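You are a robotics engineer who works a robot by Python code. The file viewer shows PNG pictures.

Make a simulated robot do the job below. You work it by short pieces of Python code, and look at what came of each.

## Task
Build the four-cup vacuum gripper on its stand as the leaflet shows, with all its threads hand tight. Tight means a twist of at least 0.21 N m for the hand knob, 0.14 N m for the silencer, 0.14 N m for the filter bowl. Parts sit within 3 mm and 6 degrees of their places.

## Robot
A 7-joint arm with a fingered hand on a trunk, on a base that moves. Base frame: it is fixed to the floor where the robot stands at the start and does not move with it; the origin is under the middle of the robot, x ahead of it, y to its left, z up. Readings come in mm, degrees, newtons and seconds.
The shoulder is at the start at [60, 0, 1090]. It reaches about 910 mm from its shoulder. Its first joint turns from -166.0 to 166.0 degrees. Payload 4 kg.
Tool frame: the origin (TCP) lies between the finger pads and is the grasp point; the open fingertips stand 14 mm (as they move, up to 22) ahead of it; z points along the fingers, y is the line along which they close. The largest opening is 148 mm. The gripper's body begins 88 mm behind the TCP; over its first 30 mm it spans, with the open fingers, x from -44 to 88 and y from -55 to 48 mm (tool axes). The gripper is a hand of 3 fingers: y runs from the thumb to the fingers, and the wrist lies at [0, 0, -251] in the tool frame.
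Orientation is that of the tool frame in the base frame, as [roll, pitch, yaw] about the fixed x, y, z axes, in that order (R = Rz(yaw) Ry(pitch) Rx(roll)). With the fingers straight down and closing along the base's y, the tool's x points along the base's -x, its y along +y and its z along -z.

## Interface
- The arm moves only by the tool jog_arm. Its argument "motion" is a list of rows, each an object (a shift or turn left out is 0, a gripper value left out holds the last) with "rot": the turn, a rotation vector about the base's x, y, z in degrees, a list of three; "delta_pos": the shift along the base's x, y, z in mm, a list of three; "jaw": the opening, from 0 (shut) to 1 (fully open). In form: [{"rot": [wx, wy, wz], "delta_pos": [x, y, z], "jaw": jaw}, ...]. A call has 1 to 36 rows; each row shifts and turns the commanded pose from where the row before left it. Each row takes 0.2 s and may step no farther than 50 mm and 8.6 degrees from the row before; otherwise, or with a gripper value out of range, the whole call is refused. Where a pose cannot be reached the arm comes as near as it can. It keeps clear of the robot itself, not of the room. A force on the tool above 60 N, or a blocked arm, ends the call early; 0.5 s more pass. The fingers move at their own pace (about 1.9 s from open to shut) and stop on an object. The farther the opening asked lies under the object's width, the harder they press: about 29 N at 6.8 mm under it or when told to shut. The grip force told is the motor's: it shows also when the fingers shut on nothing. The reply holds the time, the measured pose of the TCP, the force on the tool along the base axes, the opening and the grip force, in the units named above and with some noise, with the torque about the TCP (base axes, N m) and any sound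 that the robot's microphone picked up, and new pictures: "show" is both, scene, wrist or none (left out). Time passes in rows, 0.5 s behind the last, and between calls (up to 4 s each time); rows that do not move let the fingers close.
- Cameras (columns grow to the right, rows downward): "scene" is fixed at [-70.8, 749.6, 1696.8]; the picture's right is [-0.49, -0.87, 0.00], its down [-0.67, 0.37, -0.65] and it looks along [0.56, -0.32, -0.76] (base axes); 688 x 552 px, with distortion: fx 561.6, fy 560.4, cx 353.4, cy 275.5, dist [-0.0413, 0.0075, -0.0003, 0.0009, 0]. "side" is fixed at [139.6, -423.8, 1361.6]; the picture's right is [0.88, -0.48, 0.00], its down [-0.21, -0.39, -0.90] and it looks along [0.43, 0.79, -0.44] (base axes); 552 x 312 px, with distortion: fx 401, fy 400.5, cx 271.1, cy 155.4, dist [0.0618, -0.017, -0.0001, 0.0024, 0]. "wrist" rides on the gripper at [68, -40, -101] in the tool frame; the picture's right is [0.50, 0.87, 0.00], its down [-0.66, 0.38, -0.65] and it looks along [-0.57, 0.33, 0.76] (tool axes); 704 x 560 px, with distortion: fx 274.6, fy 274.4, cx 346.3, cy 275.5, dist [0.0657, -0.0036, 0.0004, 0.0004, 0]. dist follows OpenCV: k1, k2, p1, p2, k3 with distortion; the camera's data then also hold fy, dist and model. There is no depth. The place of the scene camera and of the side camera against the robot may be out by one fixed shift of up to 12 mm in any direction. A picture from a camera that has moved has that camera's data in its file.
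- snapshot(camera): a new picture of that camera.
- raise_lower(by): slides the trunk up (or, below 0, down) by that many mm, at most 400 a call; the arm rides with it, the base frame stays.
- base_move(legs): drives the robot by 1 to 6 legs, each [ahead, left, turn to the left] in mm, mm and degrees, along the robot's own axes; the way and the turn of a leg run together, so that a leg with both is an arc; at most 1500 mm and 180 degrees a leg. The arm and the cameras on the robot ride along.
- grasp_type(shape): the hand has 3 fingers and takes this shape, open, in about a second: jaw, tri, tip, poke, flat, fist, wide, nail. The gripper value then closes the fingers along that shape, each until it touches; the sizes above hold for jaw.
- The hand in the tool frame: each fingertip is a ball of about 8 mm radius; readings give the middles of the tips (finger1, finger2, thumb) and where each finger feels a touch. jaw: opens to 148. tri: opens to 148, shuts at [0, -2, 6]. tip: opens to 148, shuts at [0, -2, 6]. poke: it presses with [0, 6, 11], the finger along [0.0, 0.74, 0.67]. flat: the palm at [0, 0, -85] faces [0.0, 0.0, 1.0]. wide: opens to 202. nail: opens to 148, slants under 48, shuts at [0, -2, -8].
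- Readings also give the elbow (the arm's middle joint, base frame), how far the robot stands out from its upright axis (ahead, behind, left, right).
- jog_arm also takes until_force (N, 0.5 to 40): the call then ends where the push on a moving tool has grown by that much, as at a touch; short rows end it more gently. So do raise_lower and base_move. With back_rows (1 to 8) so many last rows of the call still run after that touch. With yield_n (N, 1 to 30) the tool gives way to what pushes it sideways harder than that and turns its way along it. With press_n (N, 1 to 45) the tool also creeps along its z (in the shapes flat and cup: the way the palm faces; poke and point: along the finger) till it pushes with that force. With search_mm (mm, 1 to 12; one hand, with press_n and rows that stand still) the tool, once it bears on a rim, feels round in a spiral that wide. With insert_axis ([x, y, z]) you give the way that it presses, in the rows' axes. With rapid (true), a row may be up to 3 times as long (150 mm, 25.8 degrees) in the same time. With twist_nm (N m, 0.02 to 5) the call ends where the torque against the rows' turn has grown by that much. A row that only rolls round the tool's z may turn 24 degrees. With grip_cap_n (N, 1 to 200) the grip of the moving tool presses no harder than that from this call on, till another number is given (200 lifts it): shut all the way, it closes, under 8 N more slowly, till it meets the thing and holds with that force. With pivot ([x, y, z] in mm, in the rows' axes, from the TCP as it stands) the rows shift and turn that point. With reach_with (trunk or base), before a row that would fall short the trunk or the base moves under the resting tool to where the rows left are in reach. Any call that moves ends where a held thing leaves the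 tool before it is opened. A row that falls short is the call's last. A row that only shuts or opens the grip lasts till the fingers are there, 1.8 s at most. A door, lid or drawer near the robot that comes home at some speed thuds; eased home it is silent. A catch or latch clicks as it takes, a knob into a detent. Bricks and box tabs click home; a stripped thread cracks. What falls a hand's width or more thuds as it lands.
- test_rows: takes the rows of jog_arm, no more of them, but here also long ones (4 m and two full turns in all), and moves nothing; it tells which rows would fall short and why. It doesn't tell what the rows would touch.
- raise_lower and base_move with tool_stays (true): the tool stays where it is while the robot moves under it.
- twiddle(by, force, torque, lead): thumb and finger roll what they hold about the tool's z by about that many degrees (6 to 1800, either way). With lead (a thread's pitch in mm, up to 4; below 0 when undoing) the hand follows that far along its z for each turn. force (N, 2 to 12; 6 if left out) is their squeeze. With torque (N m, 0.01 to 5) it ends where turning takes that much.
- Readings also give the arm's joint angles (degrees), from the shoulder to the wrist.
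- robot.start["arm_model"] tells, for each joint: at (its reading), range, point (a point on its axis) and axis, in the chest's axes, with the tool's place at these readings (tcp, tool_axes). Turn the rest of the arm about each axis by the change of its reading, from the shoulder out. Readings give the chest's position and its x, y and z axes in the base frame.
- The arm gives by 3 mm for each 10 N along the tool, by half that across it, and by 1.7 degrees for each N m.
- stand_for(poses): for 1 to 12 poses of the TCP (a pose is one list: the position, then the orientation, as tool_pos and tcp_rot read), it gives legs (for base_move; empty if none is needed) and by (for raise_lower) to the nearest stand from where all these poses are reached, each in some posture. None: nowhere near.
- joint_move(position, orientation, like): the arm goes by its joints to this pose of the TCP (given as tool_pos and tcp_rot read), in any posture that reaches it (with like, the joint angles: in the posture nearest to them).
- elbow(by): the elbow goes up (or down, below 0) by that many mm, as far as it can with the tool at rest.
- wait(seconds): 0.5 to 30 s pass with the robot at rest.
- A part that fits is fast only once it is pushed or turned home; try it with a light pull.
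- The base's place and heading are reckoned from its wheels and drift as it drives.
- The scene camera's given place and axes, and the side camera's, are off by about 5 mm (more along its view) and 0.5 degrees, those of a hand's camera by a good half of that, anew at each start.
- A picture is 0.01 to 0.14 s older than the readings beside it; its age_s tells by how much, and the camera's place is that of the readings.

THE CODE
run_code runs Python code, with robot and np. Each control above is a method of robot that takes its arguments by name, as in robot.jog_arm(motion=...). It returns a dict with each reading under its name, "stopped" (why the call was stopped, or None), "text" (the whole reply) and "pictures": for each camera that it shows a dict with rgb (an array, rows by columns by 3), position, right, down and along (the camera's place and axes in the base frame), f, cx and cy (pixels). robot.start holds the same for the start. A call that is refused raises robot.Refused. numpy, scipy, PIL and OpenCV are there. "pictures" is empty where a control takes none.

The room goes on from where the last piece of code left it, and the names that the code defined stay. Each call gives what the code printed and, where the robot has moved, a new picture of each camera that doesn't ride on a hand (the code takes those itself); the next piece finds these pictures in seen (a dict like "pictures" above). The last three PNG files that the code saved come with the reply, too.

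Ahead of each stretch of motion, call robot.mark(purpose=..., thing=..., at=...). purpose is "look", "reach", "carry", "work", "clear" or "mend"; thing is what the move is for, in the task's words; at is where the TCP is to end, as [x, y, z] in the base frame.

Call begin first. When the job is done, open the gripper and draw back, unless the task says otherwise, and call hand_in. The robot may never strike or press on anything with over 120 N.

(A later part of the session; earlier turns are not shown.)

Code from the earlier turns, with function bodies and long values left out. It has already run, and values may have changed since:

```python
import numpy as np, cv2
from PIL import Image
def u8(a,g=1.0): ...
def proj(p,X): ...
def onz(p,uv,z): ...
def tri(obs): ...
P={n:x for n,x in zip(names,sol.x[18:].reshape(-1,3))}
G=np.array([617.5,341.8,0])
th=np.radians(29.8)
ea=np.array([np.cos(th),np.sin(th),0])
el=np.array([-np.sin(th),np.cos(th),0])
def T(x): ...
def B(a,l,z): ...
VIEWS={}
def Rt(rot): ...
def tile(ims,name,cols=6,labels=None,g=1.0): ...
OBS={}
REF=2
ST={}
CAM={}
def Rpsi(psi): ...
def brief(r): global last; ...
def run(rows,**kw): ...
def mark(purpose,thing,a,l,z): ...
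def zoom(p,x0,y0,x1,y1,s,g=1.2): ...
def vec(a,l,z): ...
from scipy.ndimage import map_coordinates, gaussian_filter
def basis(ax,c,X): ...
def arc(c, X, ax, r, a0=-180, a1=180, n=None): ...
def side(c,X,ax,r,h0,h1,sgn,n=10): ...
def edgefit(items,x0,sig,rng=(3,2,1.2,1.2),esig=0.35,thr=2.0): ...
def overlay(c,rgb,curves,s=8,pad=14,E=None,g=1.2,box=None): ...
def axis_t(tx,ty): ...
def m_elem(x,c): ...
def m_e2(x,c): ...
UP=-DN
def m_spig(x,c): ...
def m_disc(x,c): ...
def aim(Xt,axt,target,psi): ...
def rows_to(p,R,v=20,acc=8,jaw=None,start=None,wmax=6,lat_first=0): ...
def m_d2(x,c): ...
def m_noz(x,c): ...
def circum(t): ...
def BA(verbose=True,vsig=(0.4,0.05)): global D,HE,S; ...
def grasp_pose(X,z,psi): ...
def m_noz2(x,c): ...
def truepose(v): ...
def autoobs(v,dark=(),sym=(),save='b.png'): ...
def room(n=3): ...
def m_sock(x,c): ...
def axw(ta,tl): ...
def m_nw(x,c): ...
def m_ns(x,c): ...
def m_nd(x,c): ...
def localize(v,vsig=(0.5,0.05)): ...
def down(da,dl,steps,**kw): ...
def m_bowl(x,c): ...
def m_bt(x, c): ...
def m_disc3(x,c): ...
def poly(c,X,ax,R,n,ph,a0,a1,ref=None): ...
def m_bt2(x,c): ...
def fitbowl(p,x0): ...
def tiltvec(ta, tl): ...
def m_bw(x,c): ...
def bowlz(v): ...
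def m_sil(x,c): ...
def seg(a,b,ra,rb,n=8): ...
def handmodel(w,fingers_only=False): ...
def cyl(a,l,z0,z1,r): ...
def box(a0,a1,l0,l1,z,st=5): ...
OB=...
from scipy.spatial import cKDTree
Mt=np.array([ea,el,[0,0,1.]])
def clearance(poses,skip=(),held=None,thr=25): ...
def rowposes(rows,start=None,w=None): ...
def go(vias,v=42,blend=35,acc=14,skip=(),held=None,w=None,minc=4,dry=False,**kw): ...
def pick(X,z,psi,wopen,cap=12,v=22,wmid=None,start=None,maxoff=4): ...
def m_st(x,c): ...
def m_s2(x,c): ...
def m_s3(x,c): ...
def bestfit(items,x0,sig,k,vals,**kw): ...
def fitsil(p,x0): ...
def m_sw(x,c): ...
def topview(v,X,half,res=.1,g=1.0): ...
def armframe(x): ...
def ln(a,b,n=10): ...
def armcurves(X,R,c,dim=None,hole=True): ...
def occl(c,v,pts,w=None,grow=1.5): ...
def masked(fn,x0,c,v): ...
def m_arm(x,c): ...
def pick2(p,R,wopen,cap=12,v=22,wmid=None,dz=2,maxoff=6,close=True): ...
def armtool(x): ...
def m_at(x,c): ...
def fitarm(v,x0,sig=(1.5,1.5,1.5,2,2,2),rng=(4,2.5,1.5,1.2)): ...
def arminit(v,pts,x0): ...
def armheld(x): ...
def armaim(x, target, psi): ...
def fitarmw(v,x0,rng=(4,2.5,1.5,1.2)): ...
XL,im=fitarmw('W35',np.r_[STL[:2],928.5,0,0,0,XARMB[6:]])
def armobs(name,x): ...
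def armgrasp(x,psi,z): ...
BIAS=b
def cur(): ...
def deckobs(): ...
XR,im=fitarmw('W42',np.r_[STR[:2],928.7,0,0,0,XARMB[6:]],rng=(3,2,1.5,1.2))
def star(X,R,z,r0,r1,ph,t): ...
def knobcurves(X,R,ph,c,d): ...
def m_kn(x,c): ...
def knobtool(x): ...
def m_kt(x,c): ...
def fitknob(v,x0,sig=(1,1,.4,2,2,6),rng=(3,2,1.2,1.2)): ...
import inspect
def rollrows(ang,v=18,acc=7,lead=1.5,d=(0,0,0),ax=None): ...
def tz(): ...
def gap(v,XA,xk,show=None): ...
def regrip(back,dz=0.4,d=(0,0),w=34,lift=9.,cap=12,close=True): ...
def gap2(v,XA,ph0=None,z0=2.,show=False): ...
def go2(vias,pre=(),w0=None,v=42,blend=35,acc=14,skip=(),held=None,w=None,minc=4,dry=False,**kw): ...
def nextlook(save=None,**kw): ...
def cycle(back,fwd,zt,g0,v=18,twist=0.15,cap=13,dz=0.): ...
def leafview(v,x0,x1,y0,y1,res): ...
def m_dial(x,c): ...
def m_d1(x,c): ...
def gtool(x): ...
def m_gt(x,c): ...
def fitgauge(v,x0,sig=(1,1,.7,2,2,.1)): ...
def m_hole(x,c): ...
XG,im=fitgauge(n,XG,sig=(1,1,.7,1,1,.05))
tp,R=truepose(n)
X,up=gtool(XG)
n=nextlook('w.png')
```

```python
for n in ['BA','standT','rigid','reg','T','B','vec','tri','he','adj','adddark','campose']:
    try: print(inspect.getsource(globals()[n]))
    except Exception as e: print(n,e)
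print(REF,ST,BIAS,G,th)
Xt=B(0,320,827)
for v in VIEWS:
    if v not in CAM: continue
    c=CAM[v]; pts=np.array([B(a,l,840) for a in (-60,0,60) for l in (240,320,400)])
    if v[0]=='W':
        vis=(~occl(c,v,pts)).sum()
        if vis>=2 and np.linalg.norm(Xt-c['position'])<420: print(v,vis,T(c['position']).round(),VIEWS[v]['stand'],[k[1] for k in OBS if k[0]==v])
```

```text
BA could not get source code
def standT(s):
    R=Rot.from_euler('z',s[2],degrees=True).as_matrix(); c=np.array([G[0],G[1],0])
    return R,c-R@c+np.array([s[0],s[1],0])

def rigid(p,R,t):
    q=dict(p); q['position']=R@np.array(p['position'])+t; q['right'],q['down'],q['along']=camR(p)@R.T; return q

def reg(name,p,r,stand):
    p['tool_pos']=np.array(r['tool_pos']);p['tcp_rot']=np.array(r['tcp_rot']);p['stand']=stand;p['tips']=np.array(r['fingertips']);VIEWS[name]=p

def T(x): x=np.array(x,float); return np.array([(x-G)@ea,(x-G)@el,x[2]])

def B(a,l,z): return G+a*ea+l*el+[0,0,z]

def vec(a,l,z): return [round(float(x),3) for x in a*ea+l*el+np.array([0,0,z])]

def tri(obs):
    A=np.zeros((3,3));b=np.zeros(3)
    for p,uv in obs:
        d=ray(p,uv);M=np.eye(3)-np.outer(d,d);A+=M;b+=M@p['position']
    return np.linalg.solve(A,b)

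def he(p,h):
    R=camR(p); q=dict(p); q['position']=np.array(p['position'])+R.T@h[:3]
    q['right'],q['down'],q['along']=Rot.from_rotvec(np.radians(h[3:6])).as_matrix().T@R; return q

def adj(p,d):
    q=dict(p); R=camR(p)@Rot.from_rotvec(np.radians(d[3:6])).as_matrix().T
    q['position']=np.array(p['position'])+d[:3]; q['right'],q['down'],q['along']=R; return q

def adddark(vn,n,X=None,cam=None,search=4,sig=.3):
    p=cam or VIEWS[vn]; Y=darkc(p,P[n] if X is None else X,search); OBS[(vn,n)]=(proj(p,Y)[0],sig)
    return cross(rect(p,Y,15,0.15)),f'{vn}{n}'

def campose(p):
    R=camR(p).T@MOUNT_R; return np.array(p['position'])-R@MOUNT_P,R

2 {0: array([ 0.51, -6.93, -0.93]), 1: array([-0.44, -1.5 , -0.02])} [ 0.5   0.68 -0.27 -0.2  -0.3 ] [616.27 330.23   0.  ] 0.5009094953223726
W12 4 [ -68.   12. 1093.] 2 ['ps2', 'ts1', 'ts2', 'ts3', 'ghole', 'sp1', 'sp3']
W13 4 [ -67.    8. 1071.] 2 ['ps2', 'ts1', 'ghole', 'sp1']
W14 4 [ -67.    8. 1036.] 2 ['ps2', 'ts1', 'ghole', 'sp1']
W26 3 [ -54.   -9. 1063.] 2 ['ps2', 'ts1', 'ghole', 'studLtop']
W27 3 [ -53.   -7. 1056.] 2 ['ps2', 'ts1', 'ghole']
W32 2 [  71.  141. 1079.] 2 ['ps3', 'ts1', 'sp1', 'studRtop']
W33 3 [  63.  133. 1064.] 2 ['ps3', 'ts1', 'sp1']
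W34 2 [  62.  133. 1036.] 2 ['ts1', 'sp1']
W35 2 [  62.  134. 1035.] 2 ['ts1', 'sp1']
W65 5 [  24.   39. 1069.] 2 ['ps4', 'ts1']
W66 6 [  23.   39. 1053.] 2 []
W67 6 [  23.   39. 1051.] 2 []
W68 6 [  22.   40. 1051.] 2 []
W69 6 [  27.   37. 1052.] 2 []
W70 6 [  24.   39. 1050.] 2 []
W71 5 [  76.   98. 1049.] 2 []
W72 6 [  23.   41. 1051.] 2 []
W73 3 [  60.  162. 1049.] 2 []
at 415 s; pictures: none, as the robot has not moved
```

```python
autoobs('W71',dark=['ts3','ts2','ps4'],save='b.png'); localize('W71')
autoobs('W73',dark=['ts1','ps1'],save='c.png'); localize('W73')
autoobs('W66',dark=['ps4'],save=None); localize('W66')
def trayview(v,z,res=.3):
    A,L=np.meshgrid(np.arange(110,-110,-res),np.arange(445,195,-res),indexing='ij'); Q=G+A.reshape(-1,1)*ea+L.reshape(-1,1)*el+[0,0,z]
    uv=proj(CAM[v],Q).astype(np.float32).reshape(*A.shape,2); im=np.ascontiguousarray(u8(cv2.remap(np.asarray(VIEWS[v]['rgb'],np.float32),uv[...,0],uv[...,1],cv2.INTER_CUBIC,borderValue=0),1.3))
    for a in range(-100,101,20): cv2.putText(im,str(a),(2,int((110-a)/res)+4),0,.4,(255,255,0),1); cv2.line(im,(30,int((110-a)/res)),(40,int((110-a)/res)),(255,255,0))
    for l in range(200,441,20): cv2.putText(im,str(l),(int((445-l)/res)-12,im.shape[0]-14),0,.4,(255,255,0),1); cv2.line(im,(int((445-l)/res),im.shape[0]-10),(int((445-l)/res),im.shape[0]),(255,255,0))
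    return im
print([k for k in VIEWS if k[0]!='W'],[k for k in CAM if k[0]!='W'])
tile([trayview(v,833) for v in ['W71','W73','W66','S0' if 'S0' in CAM else 'W12']],'a.png',2)
```

```text
loc W71 [ 0.14 -0.03  0.28 -0.   -0.01  0.07] max res 1.2
loc W73 [ 0.55  1.44  0.7   0.   -0.01  0.01] max res 9.5
loc W66 [0. 0. 0. 0. 0. 0.] max res 0.0
['S', 'D'] ['D', 'S']
at 415 s; pictures: b.png, c.png, a.png
```

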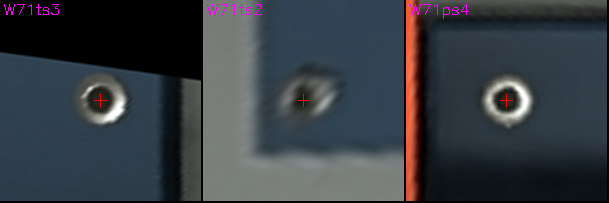

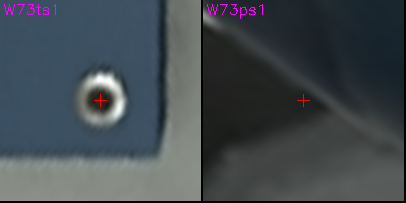

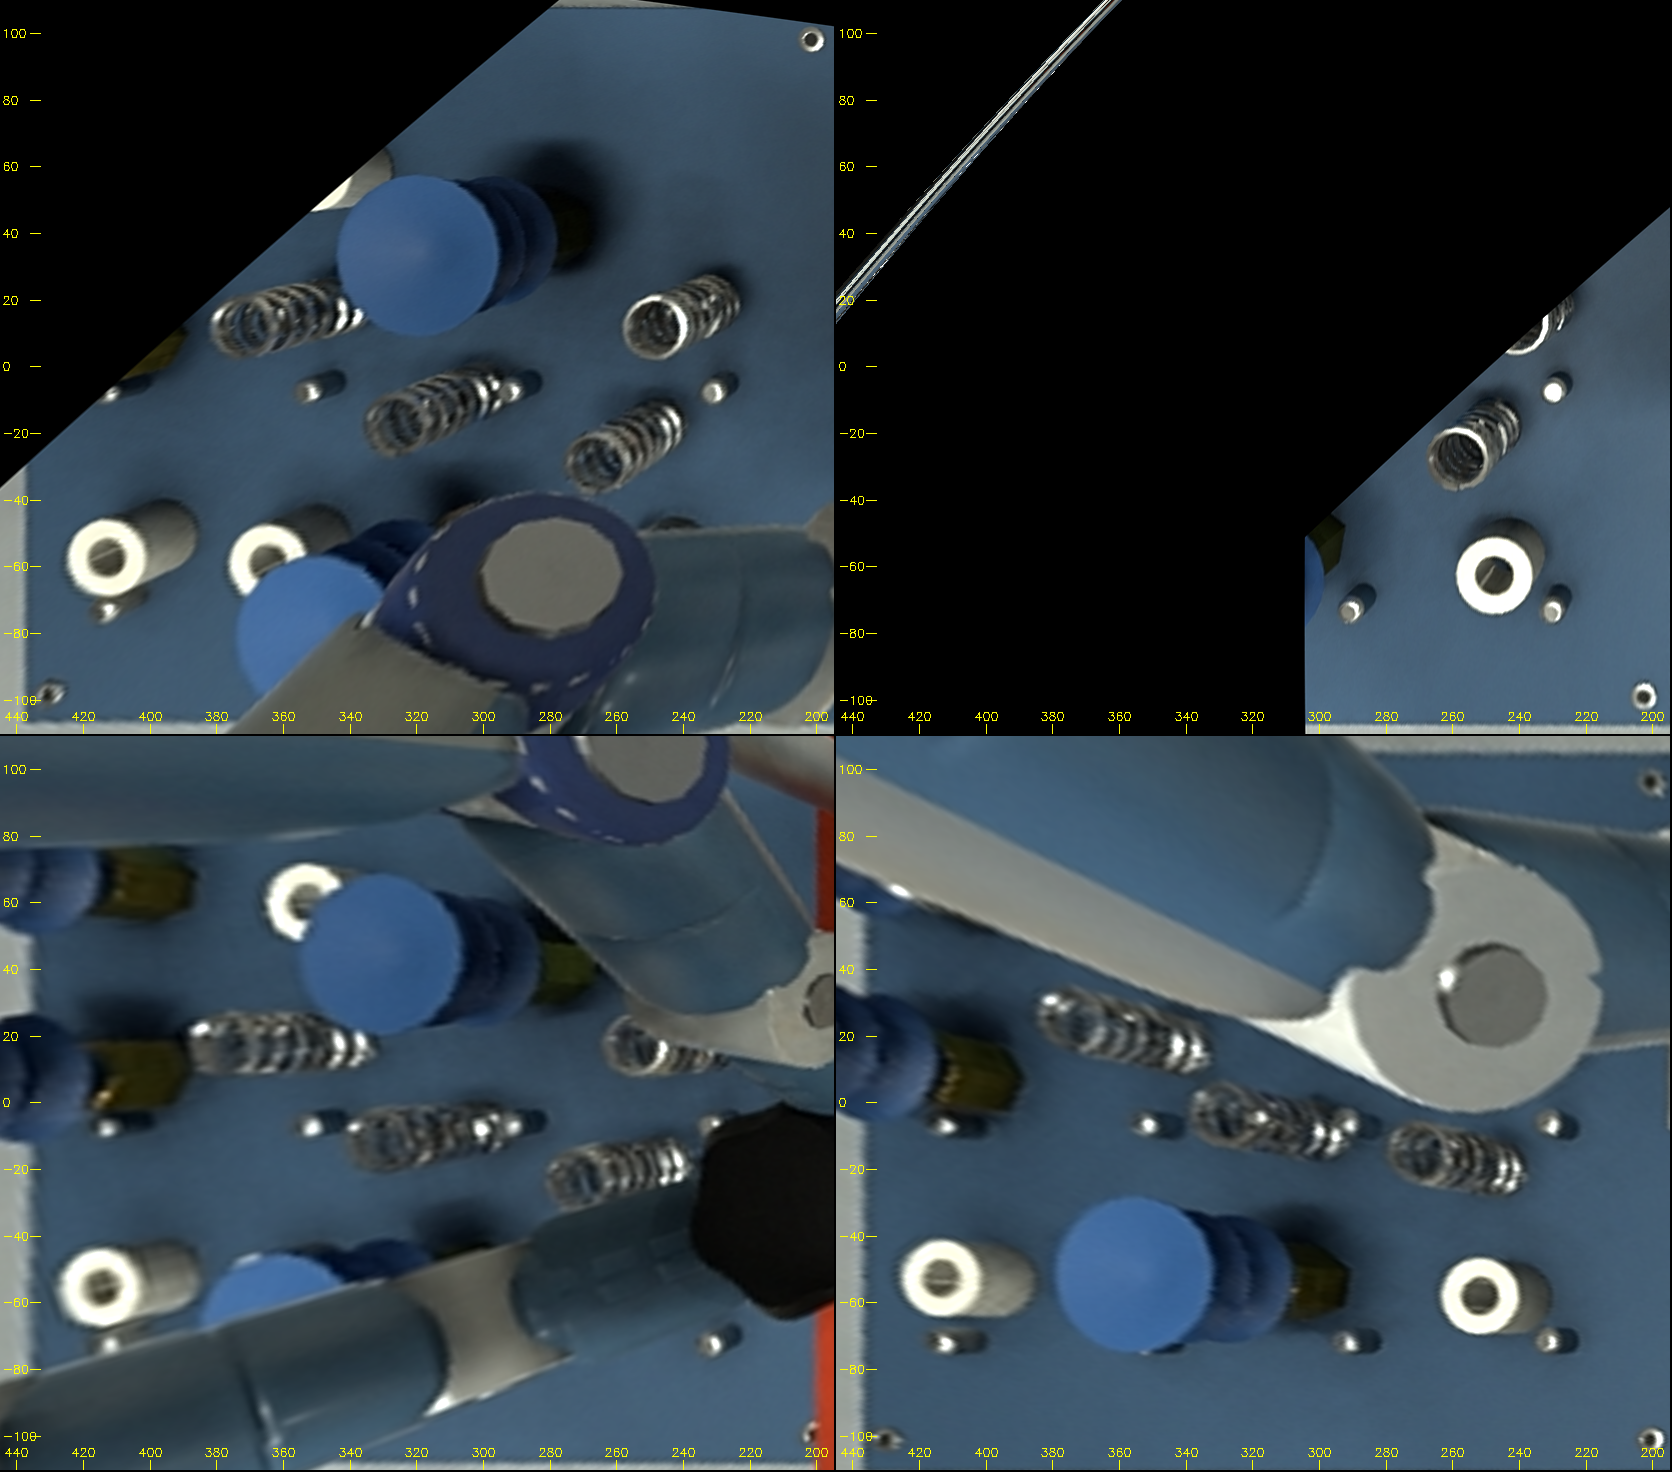

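```python
del OBS[('W73','ps1')]; localize('W73')
ob={'s1':{'W71':(11.5,248.5),'W66':(16,254)},'s2':{'W71':(-29,265.5),'W73':(-28,258),'W66':(-23,272),'W12':(-14,270)},'s3':{'W71':(-18,326),'W66':(-11,331),'W12':(-3,329)},'s4':{'W71':(11.5,372),'W66':(17.5,379),'W12':(25.5,374)}}
SP={}
for k,o in ob.items():
    X=tri([(CAM[v],proj(CAM[v],B(a,l,833))[0]) for v,(a,l) in o.items()]); print(k,T(X)); SP[k]=X
Image.fromarray(np.hstack([zoom(VIEWS['W73'],80,0,200,150,7),zoom(VIEWS['W71'],145,140,225,290,7)])).save('a.png')
```

```text
loc W73 [-0.04  1.17 -0.06  0.02 -0.   -0.01] max res 0.4
s1 [ 16.68 236.25 850.94]
s2 [-18.5  248.27 855.21]
s3 [ -8.2  302.89 854.51]
s4 [ 17.95 344.54 854.73]
at 415 s; pictures: a.png
```

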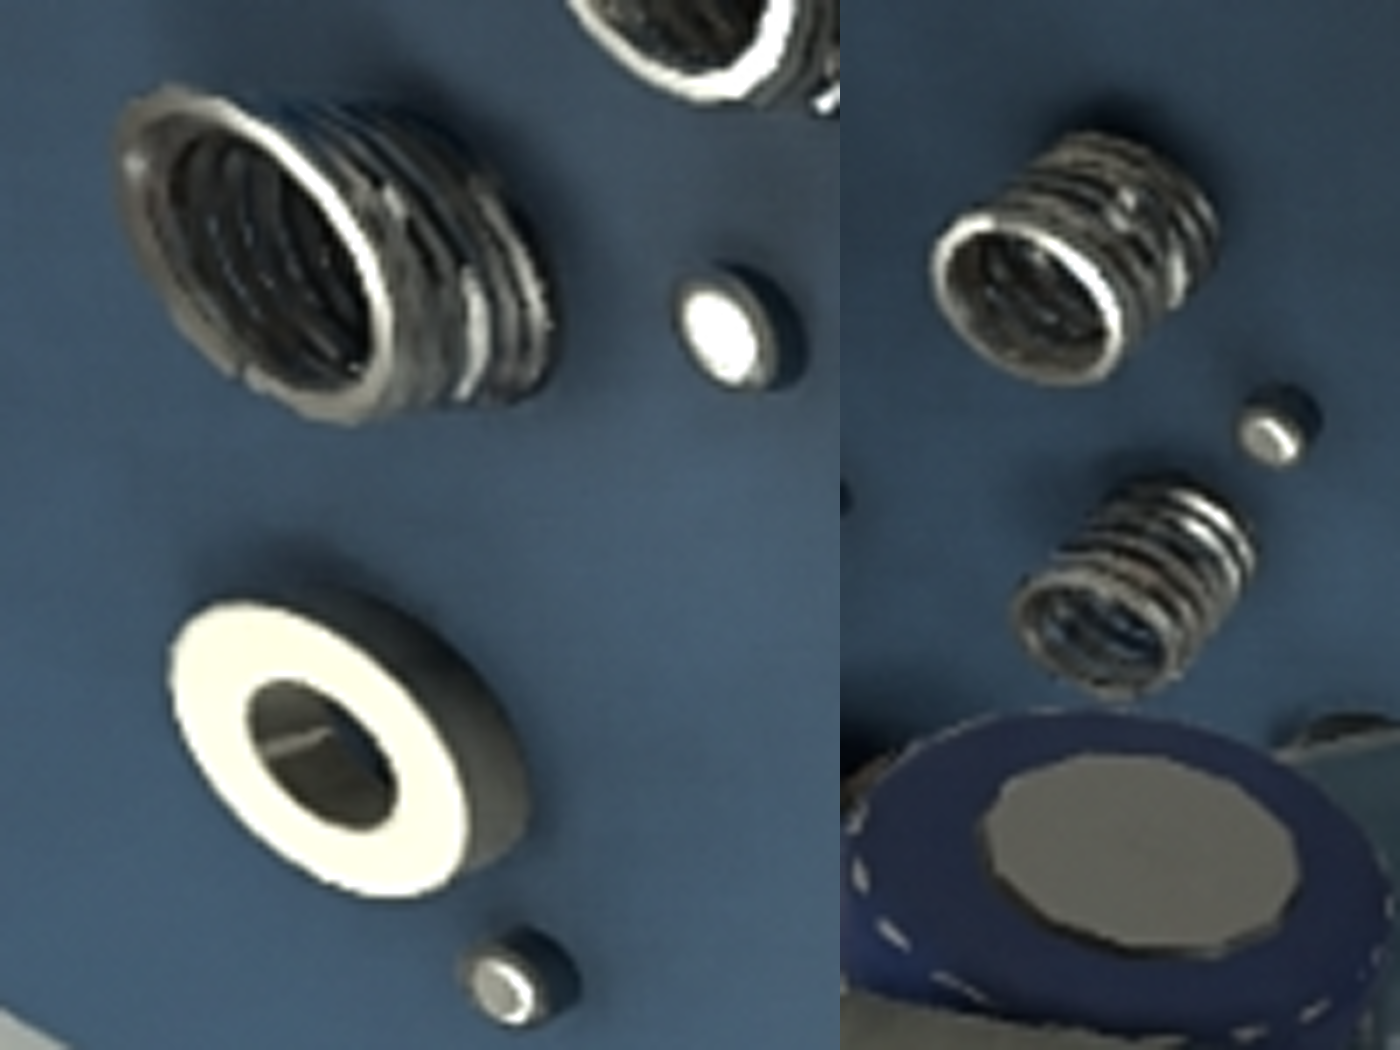

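```python
ZP=827.0
def sprcurves(c,X,up,r,h,rw=1.1,top=True):
    # X: top of the wire on the axis
    out=[arc(c,X-up*rw*.5,up,r-.15,100,260,14),side(c,X,up,r,-h+4,-2.5,1,6),side(c,X,up,r,-h+4,-2.5,-1,6),arc(c,X-up*(h-rw*.6),up,r-.15,-55,55,10)]
    return out
def m_spr(x,c): return sprcurves(c,x[:3],UP,x[3],x[2]-ZP)
res={}; ims=[]
for k,vs in {'s2':['W73','W71','W12','W66'],'s1':['W71'],'s3':['W71','W12','W66'],'s4':['W71','W12','W66']}.items():
    x0=np.r_[SP[k][:2],854.5,8.5] if k!='s1' else np.r_[onz(CAM['W71'],proj(CAM['W71'],B(11.5,248.5,833))[0],res['s2'][2]),res['s2'][3]]
    if k in('s3','s4'): x0[2:]=res['s2'][2:]
    x=edgefit([(CAM[v],VIEWS[v]['rgb'],m_spr) for v in vs],x0,[2,2,2,.5] if k=='s2' else [2,2,.05,.02],rng=(2,1.5,1.2)); res[k]=x; print(k,T(x[:3]),x[3],edgefit.rms)
    for v,M in zip(vs,edgefit.M): ims.append(overlay(CAM[v],VIEWS[v]['rgb'],m_spr(x,CAM[v]),6,pad=6,E=M[0],g=1.3))
tile(ims,'a.png',4)
for k in P:
    if k.startswith(('sp','cup')): print(k,T(P[k]))
```

```text
s2 [-18.68 248.92 854.49] 7.511034102466172 0.4430614609635455
s1 [ 17.66 233.87 854.5 ] 7.517733300588212 0.4547311681601671
s3 [ -8.24 302.67 854.49] 7.508510848236091 0.4656729456698553
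s4 [ 17.96 345.39 854.49] 7.501272029471472 0.5434294309544263
spig [ -2.02 -52.27 934.73]
cup1 [ 40.04 280.41 870.59]
cup2 [-53.77 305.44 870.61]
cup3 [  7.34 405.89 870.58]
cup4 [ 65.45 403.13 870.57]
sp1 [-58.09 244.69 840.87]
sp2 [-54.37 354.59 840.87]
sp3 [-53.08 401.32 840.86]
sp4 [ 58.46 341.9  840.87]
at 415 s; pictures: a.png
```

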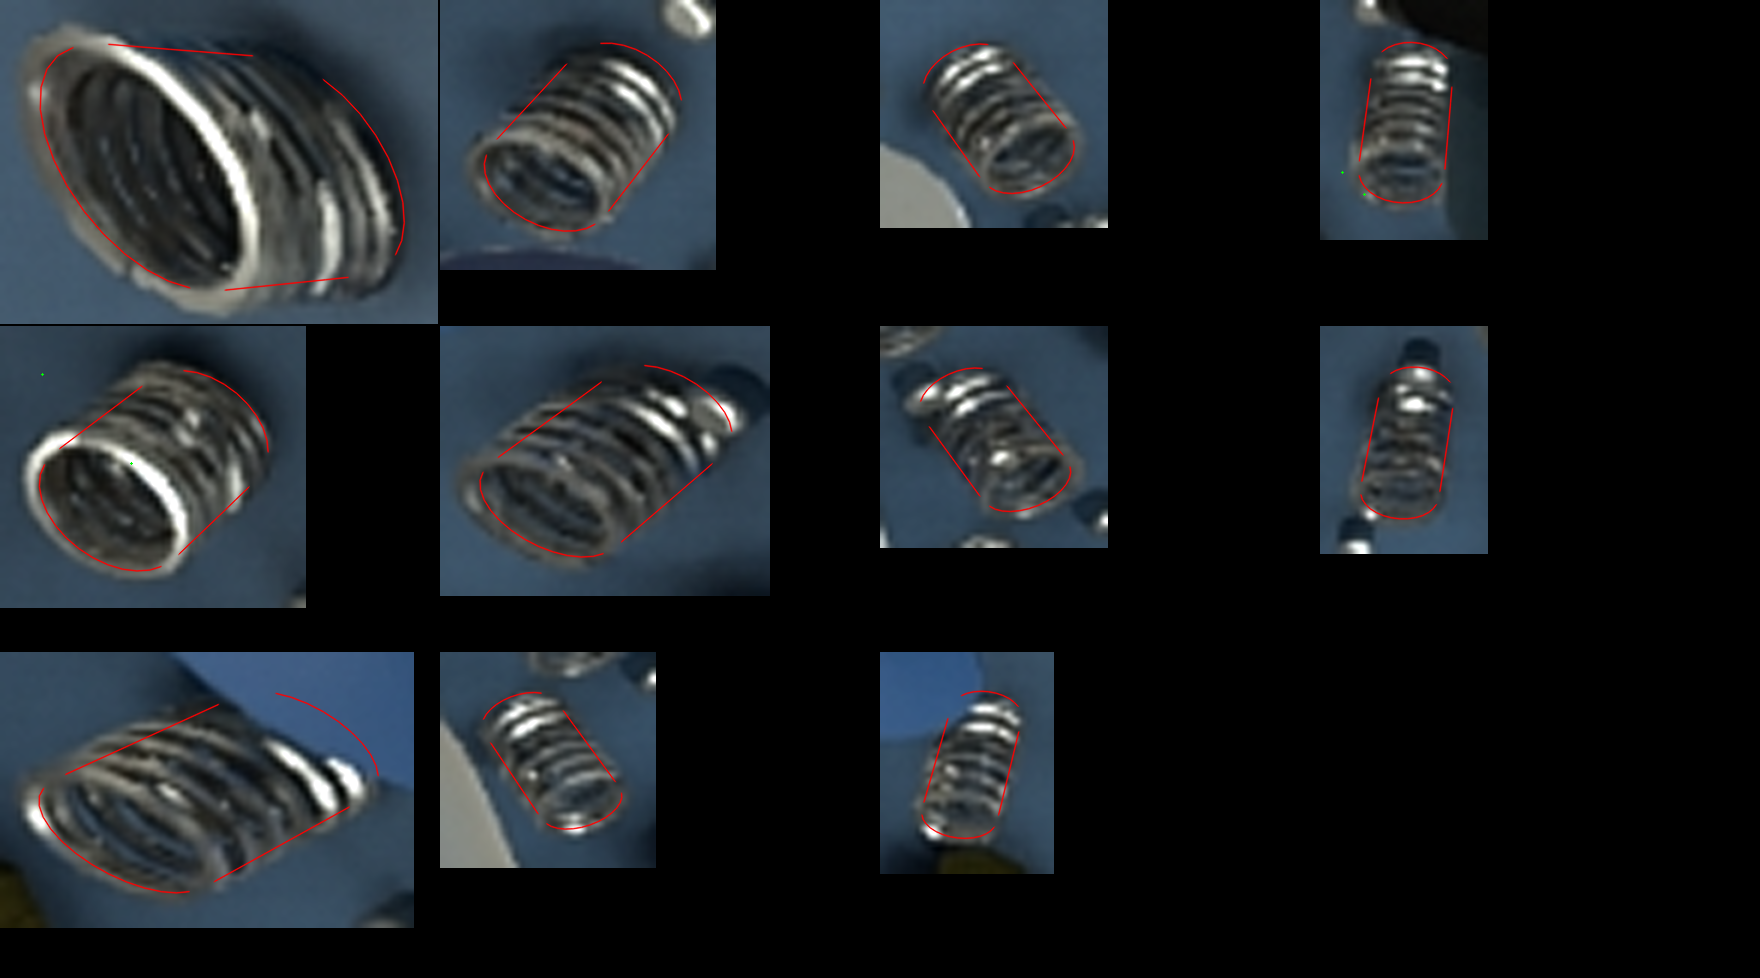

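```python
def chroma(im):
    a=gaussian_filter(np.asarray(im,np.float32),(.4,.4,0)); ch=(a[...,2]-a[...,0])/(a.sum(-1)/3+12)
    return np.repeat((np.clip(ch,0,.6)/.6*15)[...,None]**2,3,-1)
def m_spr(x,c): return sprcurves(c,x[:3],UP,x[3],x[2]-x[4])
ims=[]; x0=np.r_[res['s2'][:3],8.5,828.5]; vs=['W73','W71','W12','W66']
x=edgefit([(CAM[v],chroma(VIEWS[v]['rgb']),m_spr) for v in vs],x0,[2,2,2,.5,2],rng=(2,1.5,1.2)); print(T(x[:3]),x[3:],edgefit.rms); res['s2']=x
ims+=[overlay(CAM[v],VIEWS[v]['rgb'],m_spr(x,CAM[v]),6,pad=6,g=1.3) for v in vs]
for k,vs in {'s1':['W71'],'s3':['W71','W12','W66'],'s4':['W71','W12','W66']}.items():
    x0=np.r_[res[k][:2],res['s2'][2:]]
    f=lambda x,c:m_spr(x,c)[:3]
    x=edgefit([(CAM[v],chroma(VIEWS[v]['rgb']),f) for v in vs],x0,[2,2,.05,.02,.02],rng=(2,1.5,1.2)); res[k]=x; print(k,T(x[:3]),x[3],edgefit.rms)
    ims+=[overlay(CAM[v],VIEWS[v]['rgb'],m_spr(x,CAM[v]),6,pad=6,g=1.3) for v in vs]
def m_sp(x,c): return [arc(c,x[:3],UP,x[3],0,345,24),arc(c,x[:3],UP,x[4],0,340,14),arc(c,x[:3]-UP*x[5],UP,x[3],-50,50,10)]
vs=['W73','W12','W14','W33']; x=edgefit([(CAM[v],VIEWS[v]['rgb'],m_sp) for v in vs],np.r_[P['sp1'],11,5.5,13],[1,1,1,.5,.5,2],rng=(2,1.5,1.2)); print('spacer',T(x[:3]),x[3:],edgefit.rms); XSP=x
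ims+=[overlay(CAM[v],VIEWS[v]['rgb'],m_sp(x,CAM[v]),6,pad=6,g=1.) for v in vs[:1]]
tile(ims,'a.png',4)
```

```text
[-18.91 249.08 855.44] [  8.52 829.75] 0.47592954099069
s1 [ 17.95 234.06 855.44] 8.528798227982247 0.4050311649758543
s3 [ -7.94 303.68 855.42] 8.524023368456596 0.4785379609253266
s4 [ 18.21 345.3  855.43] 8.60411720352548 0.31622286563904073
spacer [-58.03 244.49 841.09] [11.02  5.49 11.79] 0.2570999620539431
at 415 s; pictures: a.png
```

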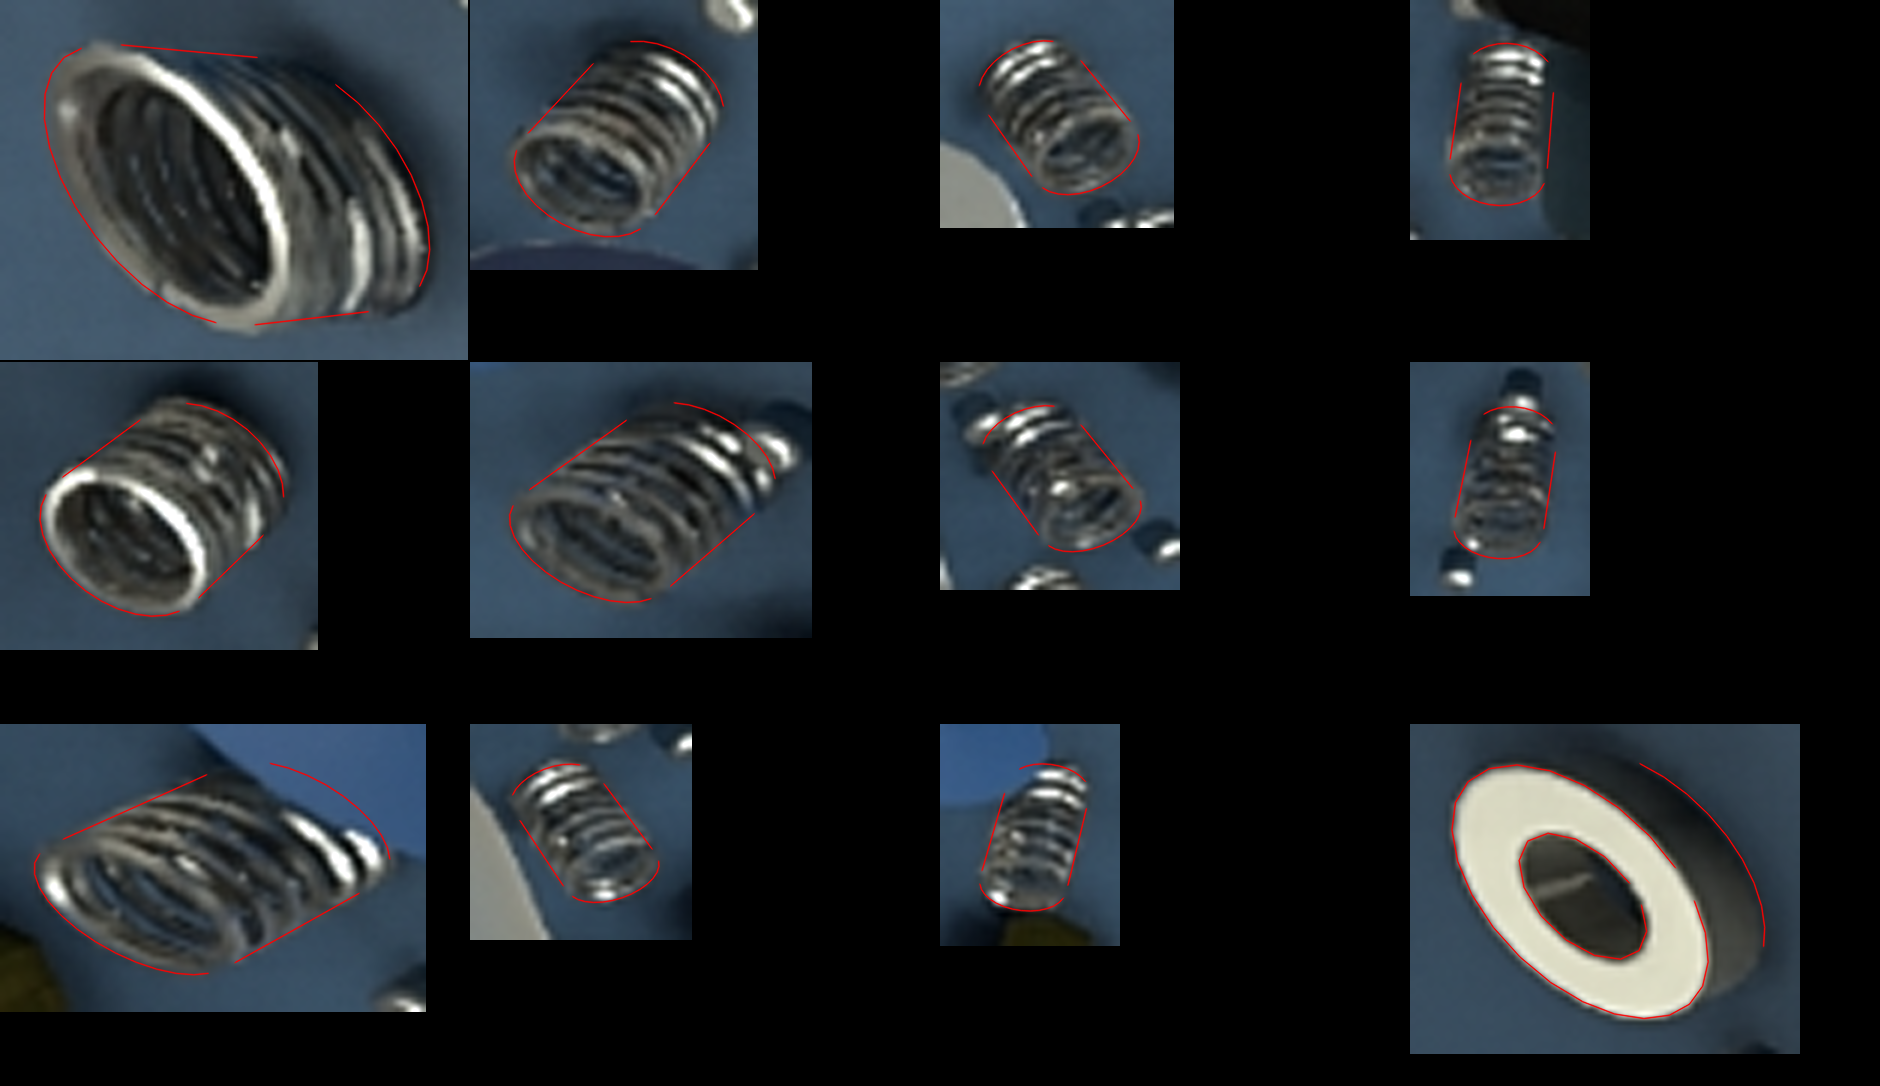

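```python
def sideview(v,X,half=26,z0=824,z1=878,res=.1,g=1.6):
    c=CAM[v]; d=X-c['position']; d[2]=0; d/=np.linalg.norm(d); w=np.cross(d,UP)
    U,Z=np.meshgrid(np.arange(-half,half,res),np.arange(z1,z0,-res)); Q=np.r_[X[:2],0]+U.reshape(-1,1)*w+Z.reshape(-1,1)*UP
    uv=proj(c,Q).astype(np.float32).reshape(*U.shape,2); im=np.ascontiguousarray(u8(cv2.remap(np.asarray(VIEWS[v]['rgb'],np.float32),uv[...,0],uv[...,1],cv2.INTER_CUBIC,borderValue=0),g))
    for z in range(int(z0)//5*5+5,int(z1),5): cv2.line(im,(0,int((z1-z)/res)),(10,int((z1-z)/res)),(255,255,0)); cv2.putText(im,str(z),(12,int((z1-z)/res)+4),0,.35,(255,255,0),1)
    for u in range(-20,21,5): cv2.line(im,(int((u+half)/res),0),(int((u+half)/res),10),(255,255,0))
    el_=np.degrees(np.arctan2(c['position'][2]-850,np.linalg.norm((X-c['position'])[:2]))); cv2.putText(im,'%s el %.0f'%(v,el_),(60,25),0,.5,(255,0,255),1)
    return im
tile([sideview(v,P[k],z0=815,z1=890) for v,k in [('W64','cup4'),('W63','cup3'),('W66','cup3'),('W60','cup3'),('W47','cup3'),('W66','cup1')]],'a.png',3)
# posts, from the fits of both arms after tightening
def m_arm2(x,c):
    o,R=armframe(x); return [q for q in m_arm(x,c) if np.abs(((q-o)@R)[:,:2]).max()>=7]
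for v,dk in [('W60',['ps2','ts1']),('W62',['ps3']),('W56',['ts1'])]: autoobs(v,dark=dk,save=None); localize(v)
for nm,XA,vs in (('R',XR,['W60','W62','W56']),('L',XL,['W71','W73'])):
    x=edgefit([(CAM[v],VIEWS[v]['rgb'],masked(m_arm2,XA,CAM[v],v)) for v in vs],XA,[1,1,.3,1,.3,.3]+[.01]*7,rng=(3,2,1.2)); o,Ra=armframe(x)
    print(nm,T(o),x[3:6],edgefit.rms,[T(o+Ra@np.array([s*62.01,0,50.17])) for s in (-1,1)]); res[nm]=x
```

```text
loc W60 [ 0.36 -0.18 -0.48 -0.03 -0.03  0.  ] max res 1.0
loc W62 [-0.11  0.21  0.01  0.01  0.   -0.  ] max res 0.2
loc W56 [-0.35 -0.42 -0.17 -0.02  0.    0.03] max res 0.7
R [  -1.23 -115.1   928.43] [ 0.06 -0.04 -0.01] 0.47041664783456416 [array([ -63.24, -115.13,  978.6 ]), array([  60.78, -115.  ,  978.61])]
L [ -2.84 115.21 928.45] [-0.16 -0.33 -0.21] 0.458193604518794 [array([-65.03, 115.66, 978.39]), array([ 58.99, 115.32, 978.84])]
at 415 s; pictures: a.png
```

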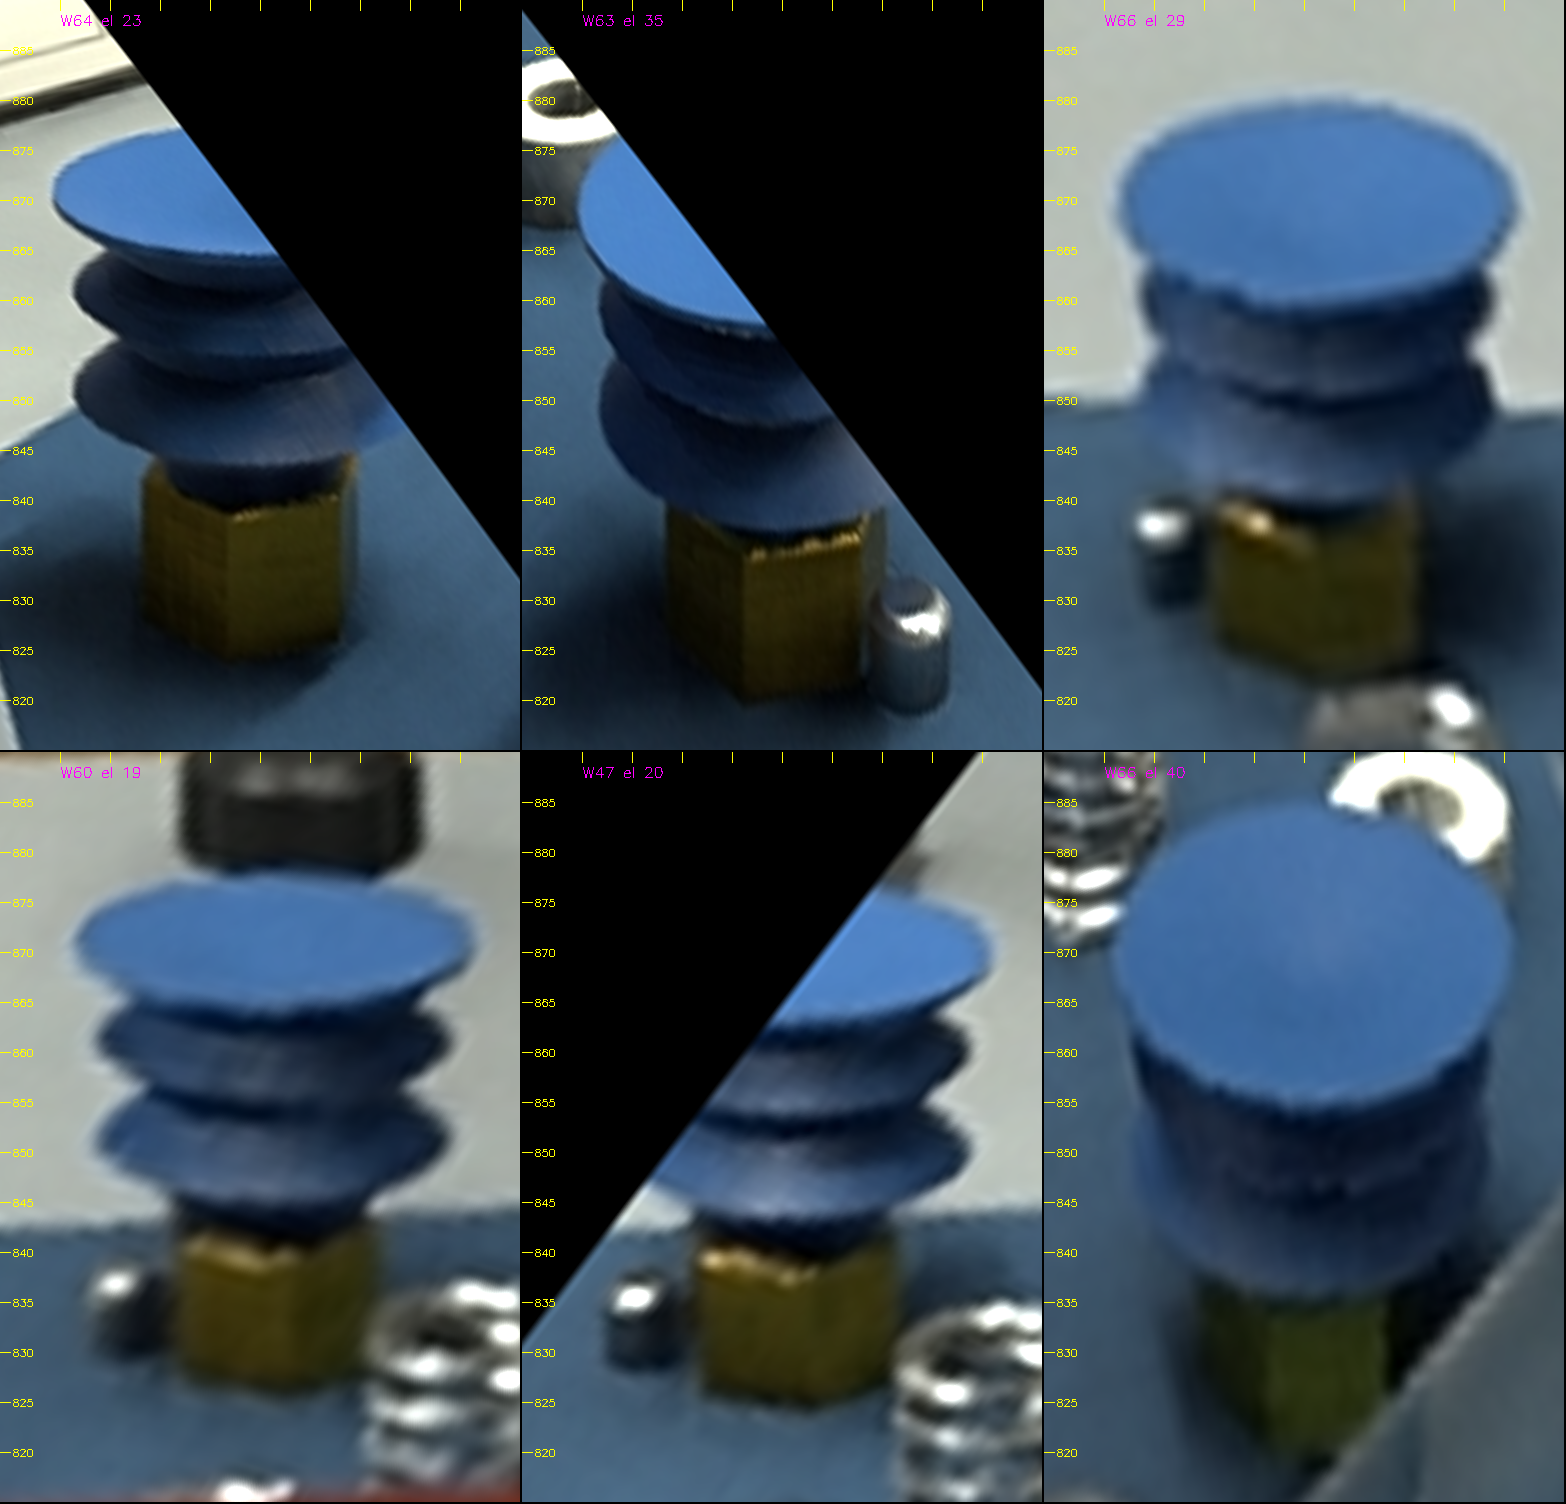

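```python
PT={k:T(res[k][:3])[:2] for k in ('s1','s2','s3','s4')}
PT.update({k:T(P[k])[:2] for k in P if k.startswith(('sp1','sp2','sp3','sp4','cup'))})
def cupob(a,l,z0=829): return np.vstack([cyl(a,l,z0,z0+14,11),cyl(a,l,z0+19,z0+35,17.7),cyl(a,l,z0+38,z0+42,20)])
for k,(a,l) in PT.items(): OB[k]=cupob(a,l) if k[0]=='c' else cyl(a,l,829,841,11) if k[1]=='p' else cyl(a,l,829,855.4,8.5)
PIN=[]
for a0_ in (-7,-72):
    for l0_ in (230,290.5,351,411):
        obs=[]
        PIN.append((a0_,l0_))
X=tri([(CAM['W73'],(369/2,93/2)),(CAM['W71'],(414/2,403/2))]); print('pin top',T(X))
X=tri([(CAM['W73'],(304/2,281/2)),(CAM['W66'],(733/2,581/2))]); print('pin top',T(X))
OB['pins']=np.vstack([cyl(a-0.,l,829,836,3.8) for a,l in PIN]); OB['gauge']=cyl(-1.7,2.5,913,938,18)
POST={'RN':(-63.3,-115.15),'RF':(60.75,-115.05),'LN':(-64.7,115.3),'LF':(59.3,115.0)}
def scan(k,z,w,skip):
    a,l=PT[k]; out=[]
    for ps in range(0,120,10):
        cl=clearance([(B(a,l,z),Rpsi(ps),w)],skip=skip+[k,'deck'],thr=60); m=min(cl.items(),key=lambda t:t[1][0]); out.append('%d:%.0f%s'%(ps,m[1][0],'('+m[0]+')' if m[1][0]<5 else ''))
    print(k,PT[k].round(),' '.join(out))
for k in ('s1','s2','s3','s4'): scan(k,852.5,29,[])
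gone=['s1','s2','s3','s4']
for k in ('sp1','sp2','sp3','sp4'): scan(k,843.8,33,gone)
gone+=['sp1','sp2','sp3','sp4']
for k in ('cup1','cup2','cup3','cup4'): scan(k,862,51,gone)
```

```text
pin top [ -6.12 228.5  835.27]
pin top [-71.97 229.54 833.63]
s1 [ 18. 234.] 0:-7(s2) 10:-8(s2) 20:-8(cup1) 30:-9(cup1) 40:-8(cup1) 50:-8(cup1) 60:-7(cup1) 70:-0(cup1) 80:7 90:6 100:1(s2) 110:-4(s2)
s2 [-19. 249.] 0:-5(cup1) 10:-2(cup1) 20:1(sp1) 30:-0(sp1) 40:-1(sp1) 50:-2(s1) 60:-4(s1) 70:-5(s1) 80:-3(s1) 90:-5(cup2) 100:-4(cup2) 110:-0(cup2)
s3 [ -8. 304.] 0:-8(cup2) 10:-9(cup2) 20:-9(cup2) 30:-9(cup2) 40:-8(cup2) 50:-8(cup2) 60:-8(cup1) 70:-8(cup1) 80:-6(cup1) 90:-3(cup1) 100:3(cup1) 110:-2(cup2)
s4 [ 18. 345.] 0:3(pins) 10:2(pins) 20:2(cup1) 30:2(pins) 40:3(cup3) 50:-4(cup3) 60:-8(cup3) 70:-8(cup3) 80:-7(cup3) 90:-3(cup3) 100:0(s3) 110:3(sp4)
sp1 [-58. 245.] 0:4(pins) 10:7 20:5 30:-3(cup2) 40:-9(cup2) 50:-10(cup2) 60:-10(cup2) 70:-8(cup2) 80:-7(pins) 90:-5(pins) 100:-3(pins) 110:1(pins)
sp2 [-54. 355.] 0:-9(cup2) 10:-9(cup2) 20:-9(cup2) 30:-6(cup2) 40:-6(pins) 50:-5(pins) 60:-3(pins) 70:-1(sp3) 80:2(sp3) 90:-5(cup2) 100:-10(cup2) 110:-8(cup2)
sp3 [-53. 401.] 0:-7(pins) 10:-7(pins) 20:-5(pins) 30:-2(pins) 40:2(pins) 50:6 60:5(cup3) 70:-2(cup3) 80:-8(cup3) 90:-9(cup3) 100:-8(cup3) 110:-7(cup3)
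sp4 [ 58. 342.] 0:-4(cup1) 10:2(cup1) 20:4(cup4) 30:-4(cup4) 40:-9(cup4) 50:-9(cup4) 60:-9(cup4) 70:-8(cup4) 80:-2(cup1) 90:-8(cup1) 100:-8(cup1) 110:-10(cup1)
cup1 [ 40. 280.] 0:17 10:15 20:14 30:15 40:18 50:22 60:26 70:29 80:28 90:29 100:24 110:20
cup2 [-54. 305.] 0:21 10:24 20:21 30:18 40:16 50:14 60:13 70:12 80:13 90:14 100:16 110:18
cup3 [  7. 406.] 0:2(cup4) 10:10 20:16 30:17 40:13 50:6 60:-0(cup4) 70:-6(cup4) 80:-8(cup4) 90:-7(cup4) 100:-7(cup4) 110:-3(cup4)
cup4 [ 65. 403.] 0:-2(cup3) 10:-8(cup3) 20:-9(cup3) 30:-8(cup3) 40:-9(cup3) 50:-5(cup3) 60:2(cup3) 70:10 80:17 90:20 100:13 110:6
at 415 s; pictures: none, as the robot has not moved
```

```python
import re
def cmdpose():
    out=[]
    for k in range(5):
        d=np.full(3,(k-2)/5.); t=robot.test_rows(motion=[{'delta_pos':d.tolist()}])['text']
        m=re.search(r'base frame\): (\[\[.*\]\])',t); out.append(np.mean(eval(m.group(1)),0)-d)
    R=Rt(last['tcp_rot']); return np.mean(out,0)-R@np.mean(last['fingertips'],0)
print('cmd',T(cmdpose()),'meas',T(cur()[0]),T(last['tool_pos']))
def handmodel(w,fingers_only=False):
    rt=w/2+8; out=[]
    for az,thumb in ((30,0),(150,0),(-90,1)):
        u=np.array([np.cos(np.radians(az)),np.sin(np.radians(az)),0]); Z=np.array([0,0,1.])
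        dj=np.interp(rt,[8,12,24,34,82],[22,24.7,34,43,77] if thumb else [26,29.3,40.3,48.5,77]); dz=np.interp(rt,[30,82],[-17.5 if thumb else -13.3,-19.2])
        mj=np.interp(rt,[8,12,24,34,55,82],[43,45.5,53,59,65,66]); mz=np.interp(rt,[12,82],[-41.3,-49.6])
        out+=[seg(u*rt+Z*5.7,u*dj+Z*dz,9.0,9.5),seg(u*dj+Z*dz,u*mj+Z*mz,9.2,10,10),seg(u*mj+Z*mz,u*42-Z*92,11,11)]
    if not fingers_only:
        out+=[np.array([[0,0,-112,46],[75,-44,-110,20],[50,-29,-115,12]]),seg([0,0,-140],[0,0,-251],36,38,10)]
    return np.vstack(out)
TREE={}
def clear1(p,R,w,keys):
    H=handmodel(w,True); X=(p+H[:,:3]@R.T-G)@Mt.T; best=(99,'')
    for k in keys:
        if k not in TREE or TREE[k][0] is not OB[k]: TREE[k]=(OB[k],cKDTree(OB[k]))
        d=(TREE[k][1].query(X)[0]-H[:,3]).min()
        if d<best[0]: best=(d,k)
    return best
def bestpsi(k,z,w,gone,top=2):
    a,l=PT[k]; keys=[x for x in list(PT)+['pins'] if x!=k and x not in gone]; sc=[]
    for ps in range(0,120,2): sc.append(min(clear1(B(a,l,z+dz),Rpsi(ps),w,keys) for dz in (0,8,16,24))+(ps,))
    v=np.array([s[0] for s in sc]); loc=[i for i in range(60) if v[i]>=v[i-1] and v[i]>=v[(i+1)%60]]; loc.sort(key=lambda i:-v[i])
    print(k,z,w,[(sc[i][2],round(sc[i][0],1),sc[i][1]) for i in loc[:top+1]])
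g=[]
for k in ('s1','s2','s4','s3'): bestpsi(k,854,27,g); g.append(k)
for k in ('sp1','sp3','sp2','sp4'): bestpsi(k,844,31,g); g.append(k)
for k in ('cup1','cup2','cup3','cup4'): bestpsi(k,862,50,g); g.append(k)
```

```text
cmd [ -1.04   1.49 935.46] meas [ -1.45   1.9  934.57] [ -0.82   1.78 934.5 ]
s1 854 27 [(84, np.float64(9.8), 'cup1'), (8, np.float64(-6.0), 's2'), (18, np.float64(-7.7), 'cup1')]
s2 854 27 [(66, np.float64(5.3), 'cup2'), (114, np.float64(2.8), 'cup1'), (18, np.float64(2.5), 'cup1')]
s4 854 27 [(112, np.float64(5.3), 'sp4'), (38, np.float64(4.6), 'pins'), (80, np.float64(-5.0), 'cup3')]
s3 854 27 [(100, np.float64(3.7), 'cup1'), (72, np.float64(-6.1), 'cup1'), (62, np.float64(-6.5), 'cup1')]
sp1 844 31 [(16, np.float64(9.2), 'pins'), (76, np.float64(-6.6), 'pins'), (52, np.float64(-7.6), 'cup2')]
sp3 844 31 [(56, np.float64(7.5), 'pins'), (108, np.float64(-5.7), 'cup3'), (2, np.float64(-6.2), 'pins')]
sp2 844 31 [(80, np.float64(2.1), 'pins'), (30, np.float64(-5.2), 'pins'), (20, np.float64(-7.7), 'cup2')]
sp4 844 31 [(16, np.float64(7.0), 'cup1'), (80, np.float64(-0.9), 'cup1'), (92, np.float64(-6.5), 'cup1')]
cup1 862 50 [(88, np.float64(29.8), 'pins'), (68, np.float64(29.5), 'pins')]
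cup2 862 50 [(10, np.float64(23.5), 'pins')]
cup3 862 50 [(34, np.float64(17.0), 'pins'), (98, np.float64(-6.3), 'cup4'), (82, np.float64(-6.4), 'cup4')]
cup4 862 50 [(90, np.float64(50.1), 'pins')]
at 415 s; pictures: scene, side
```

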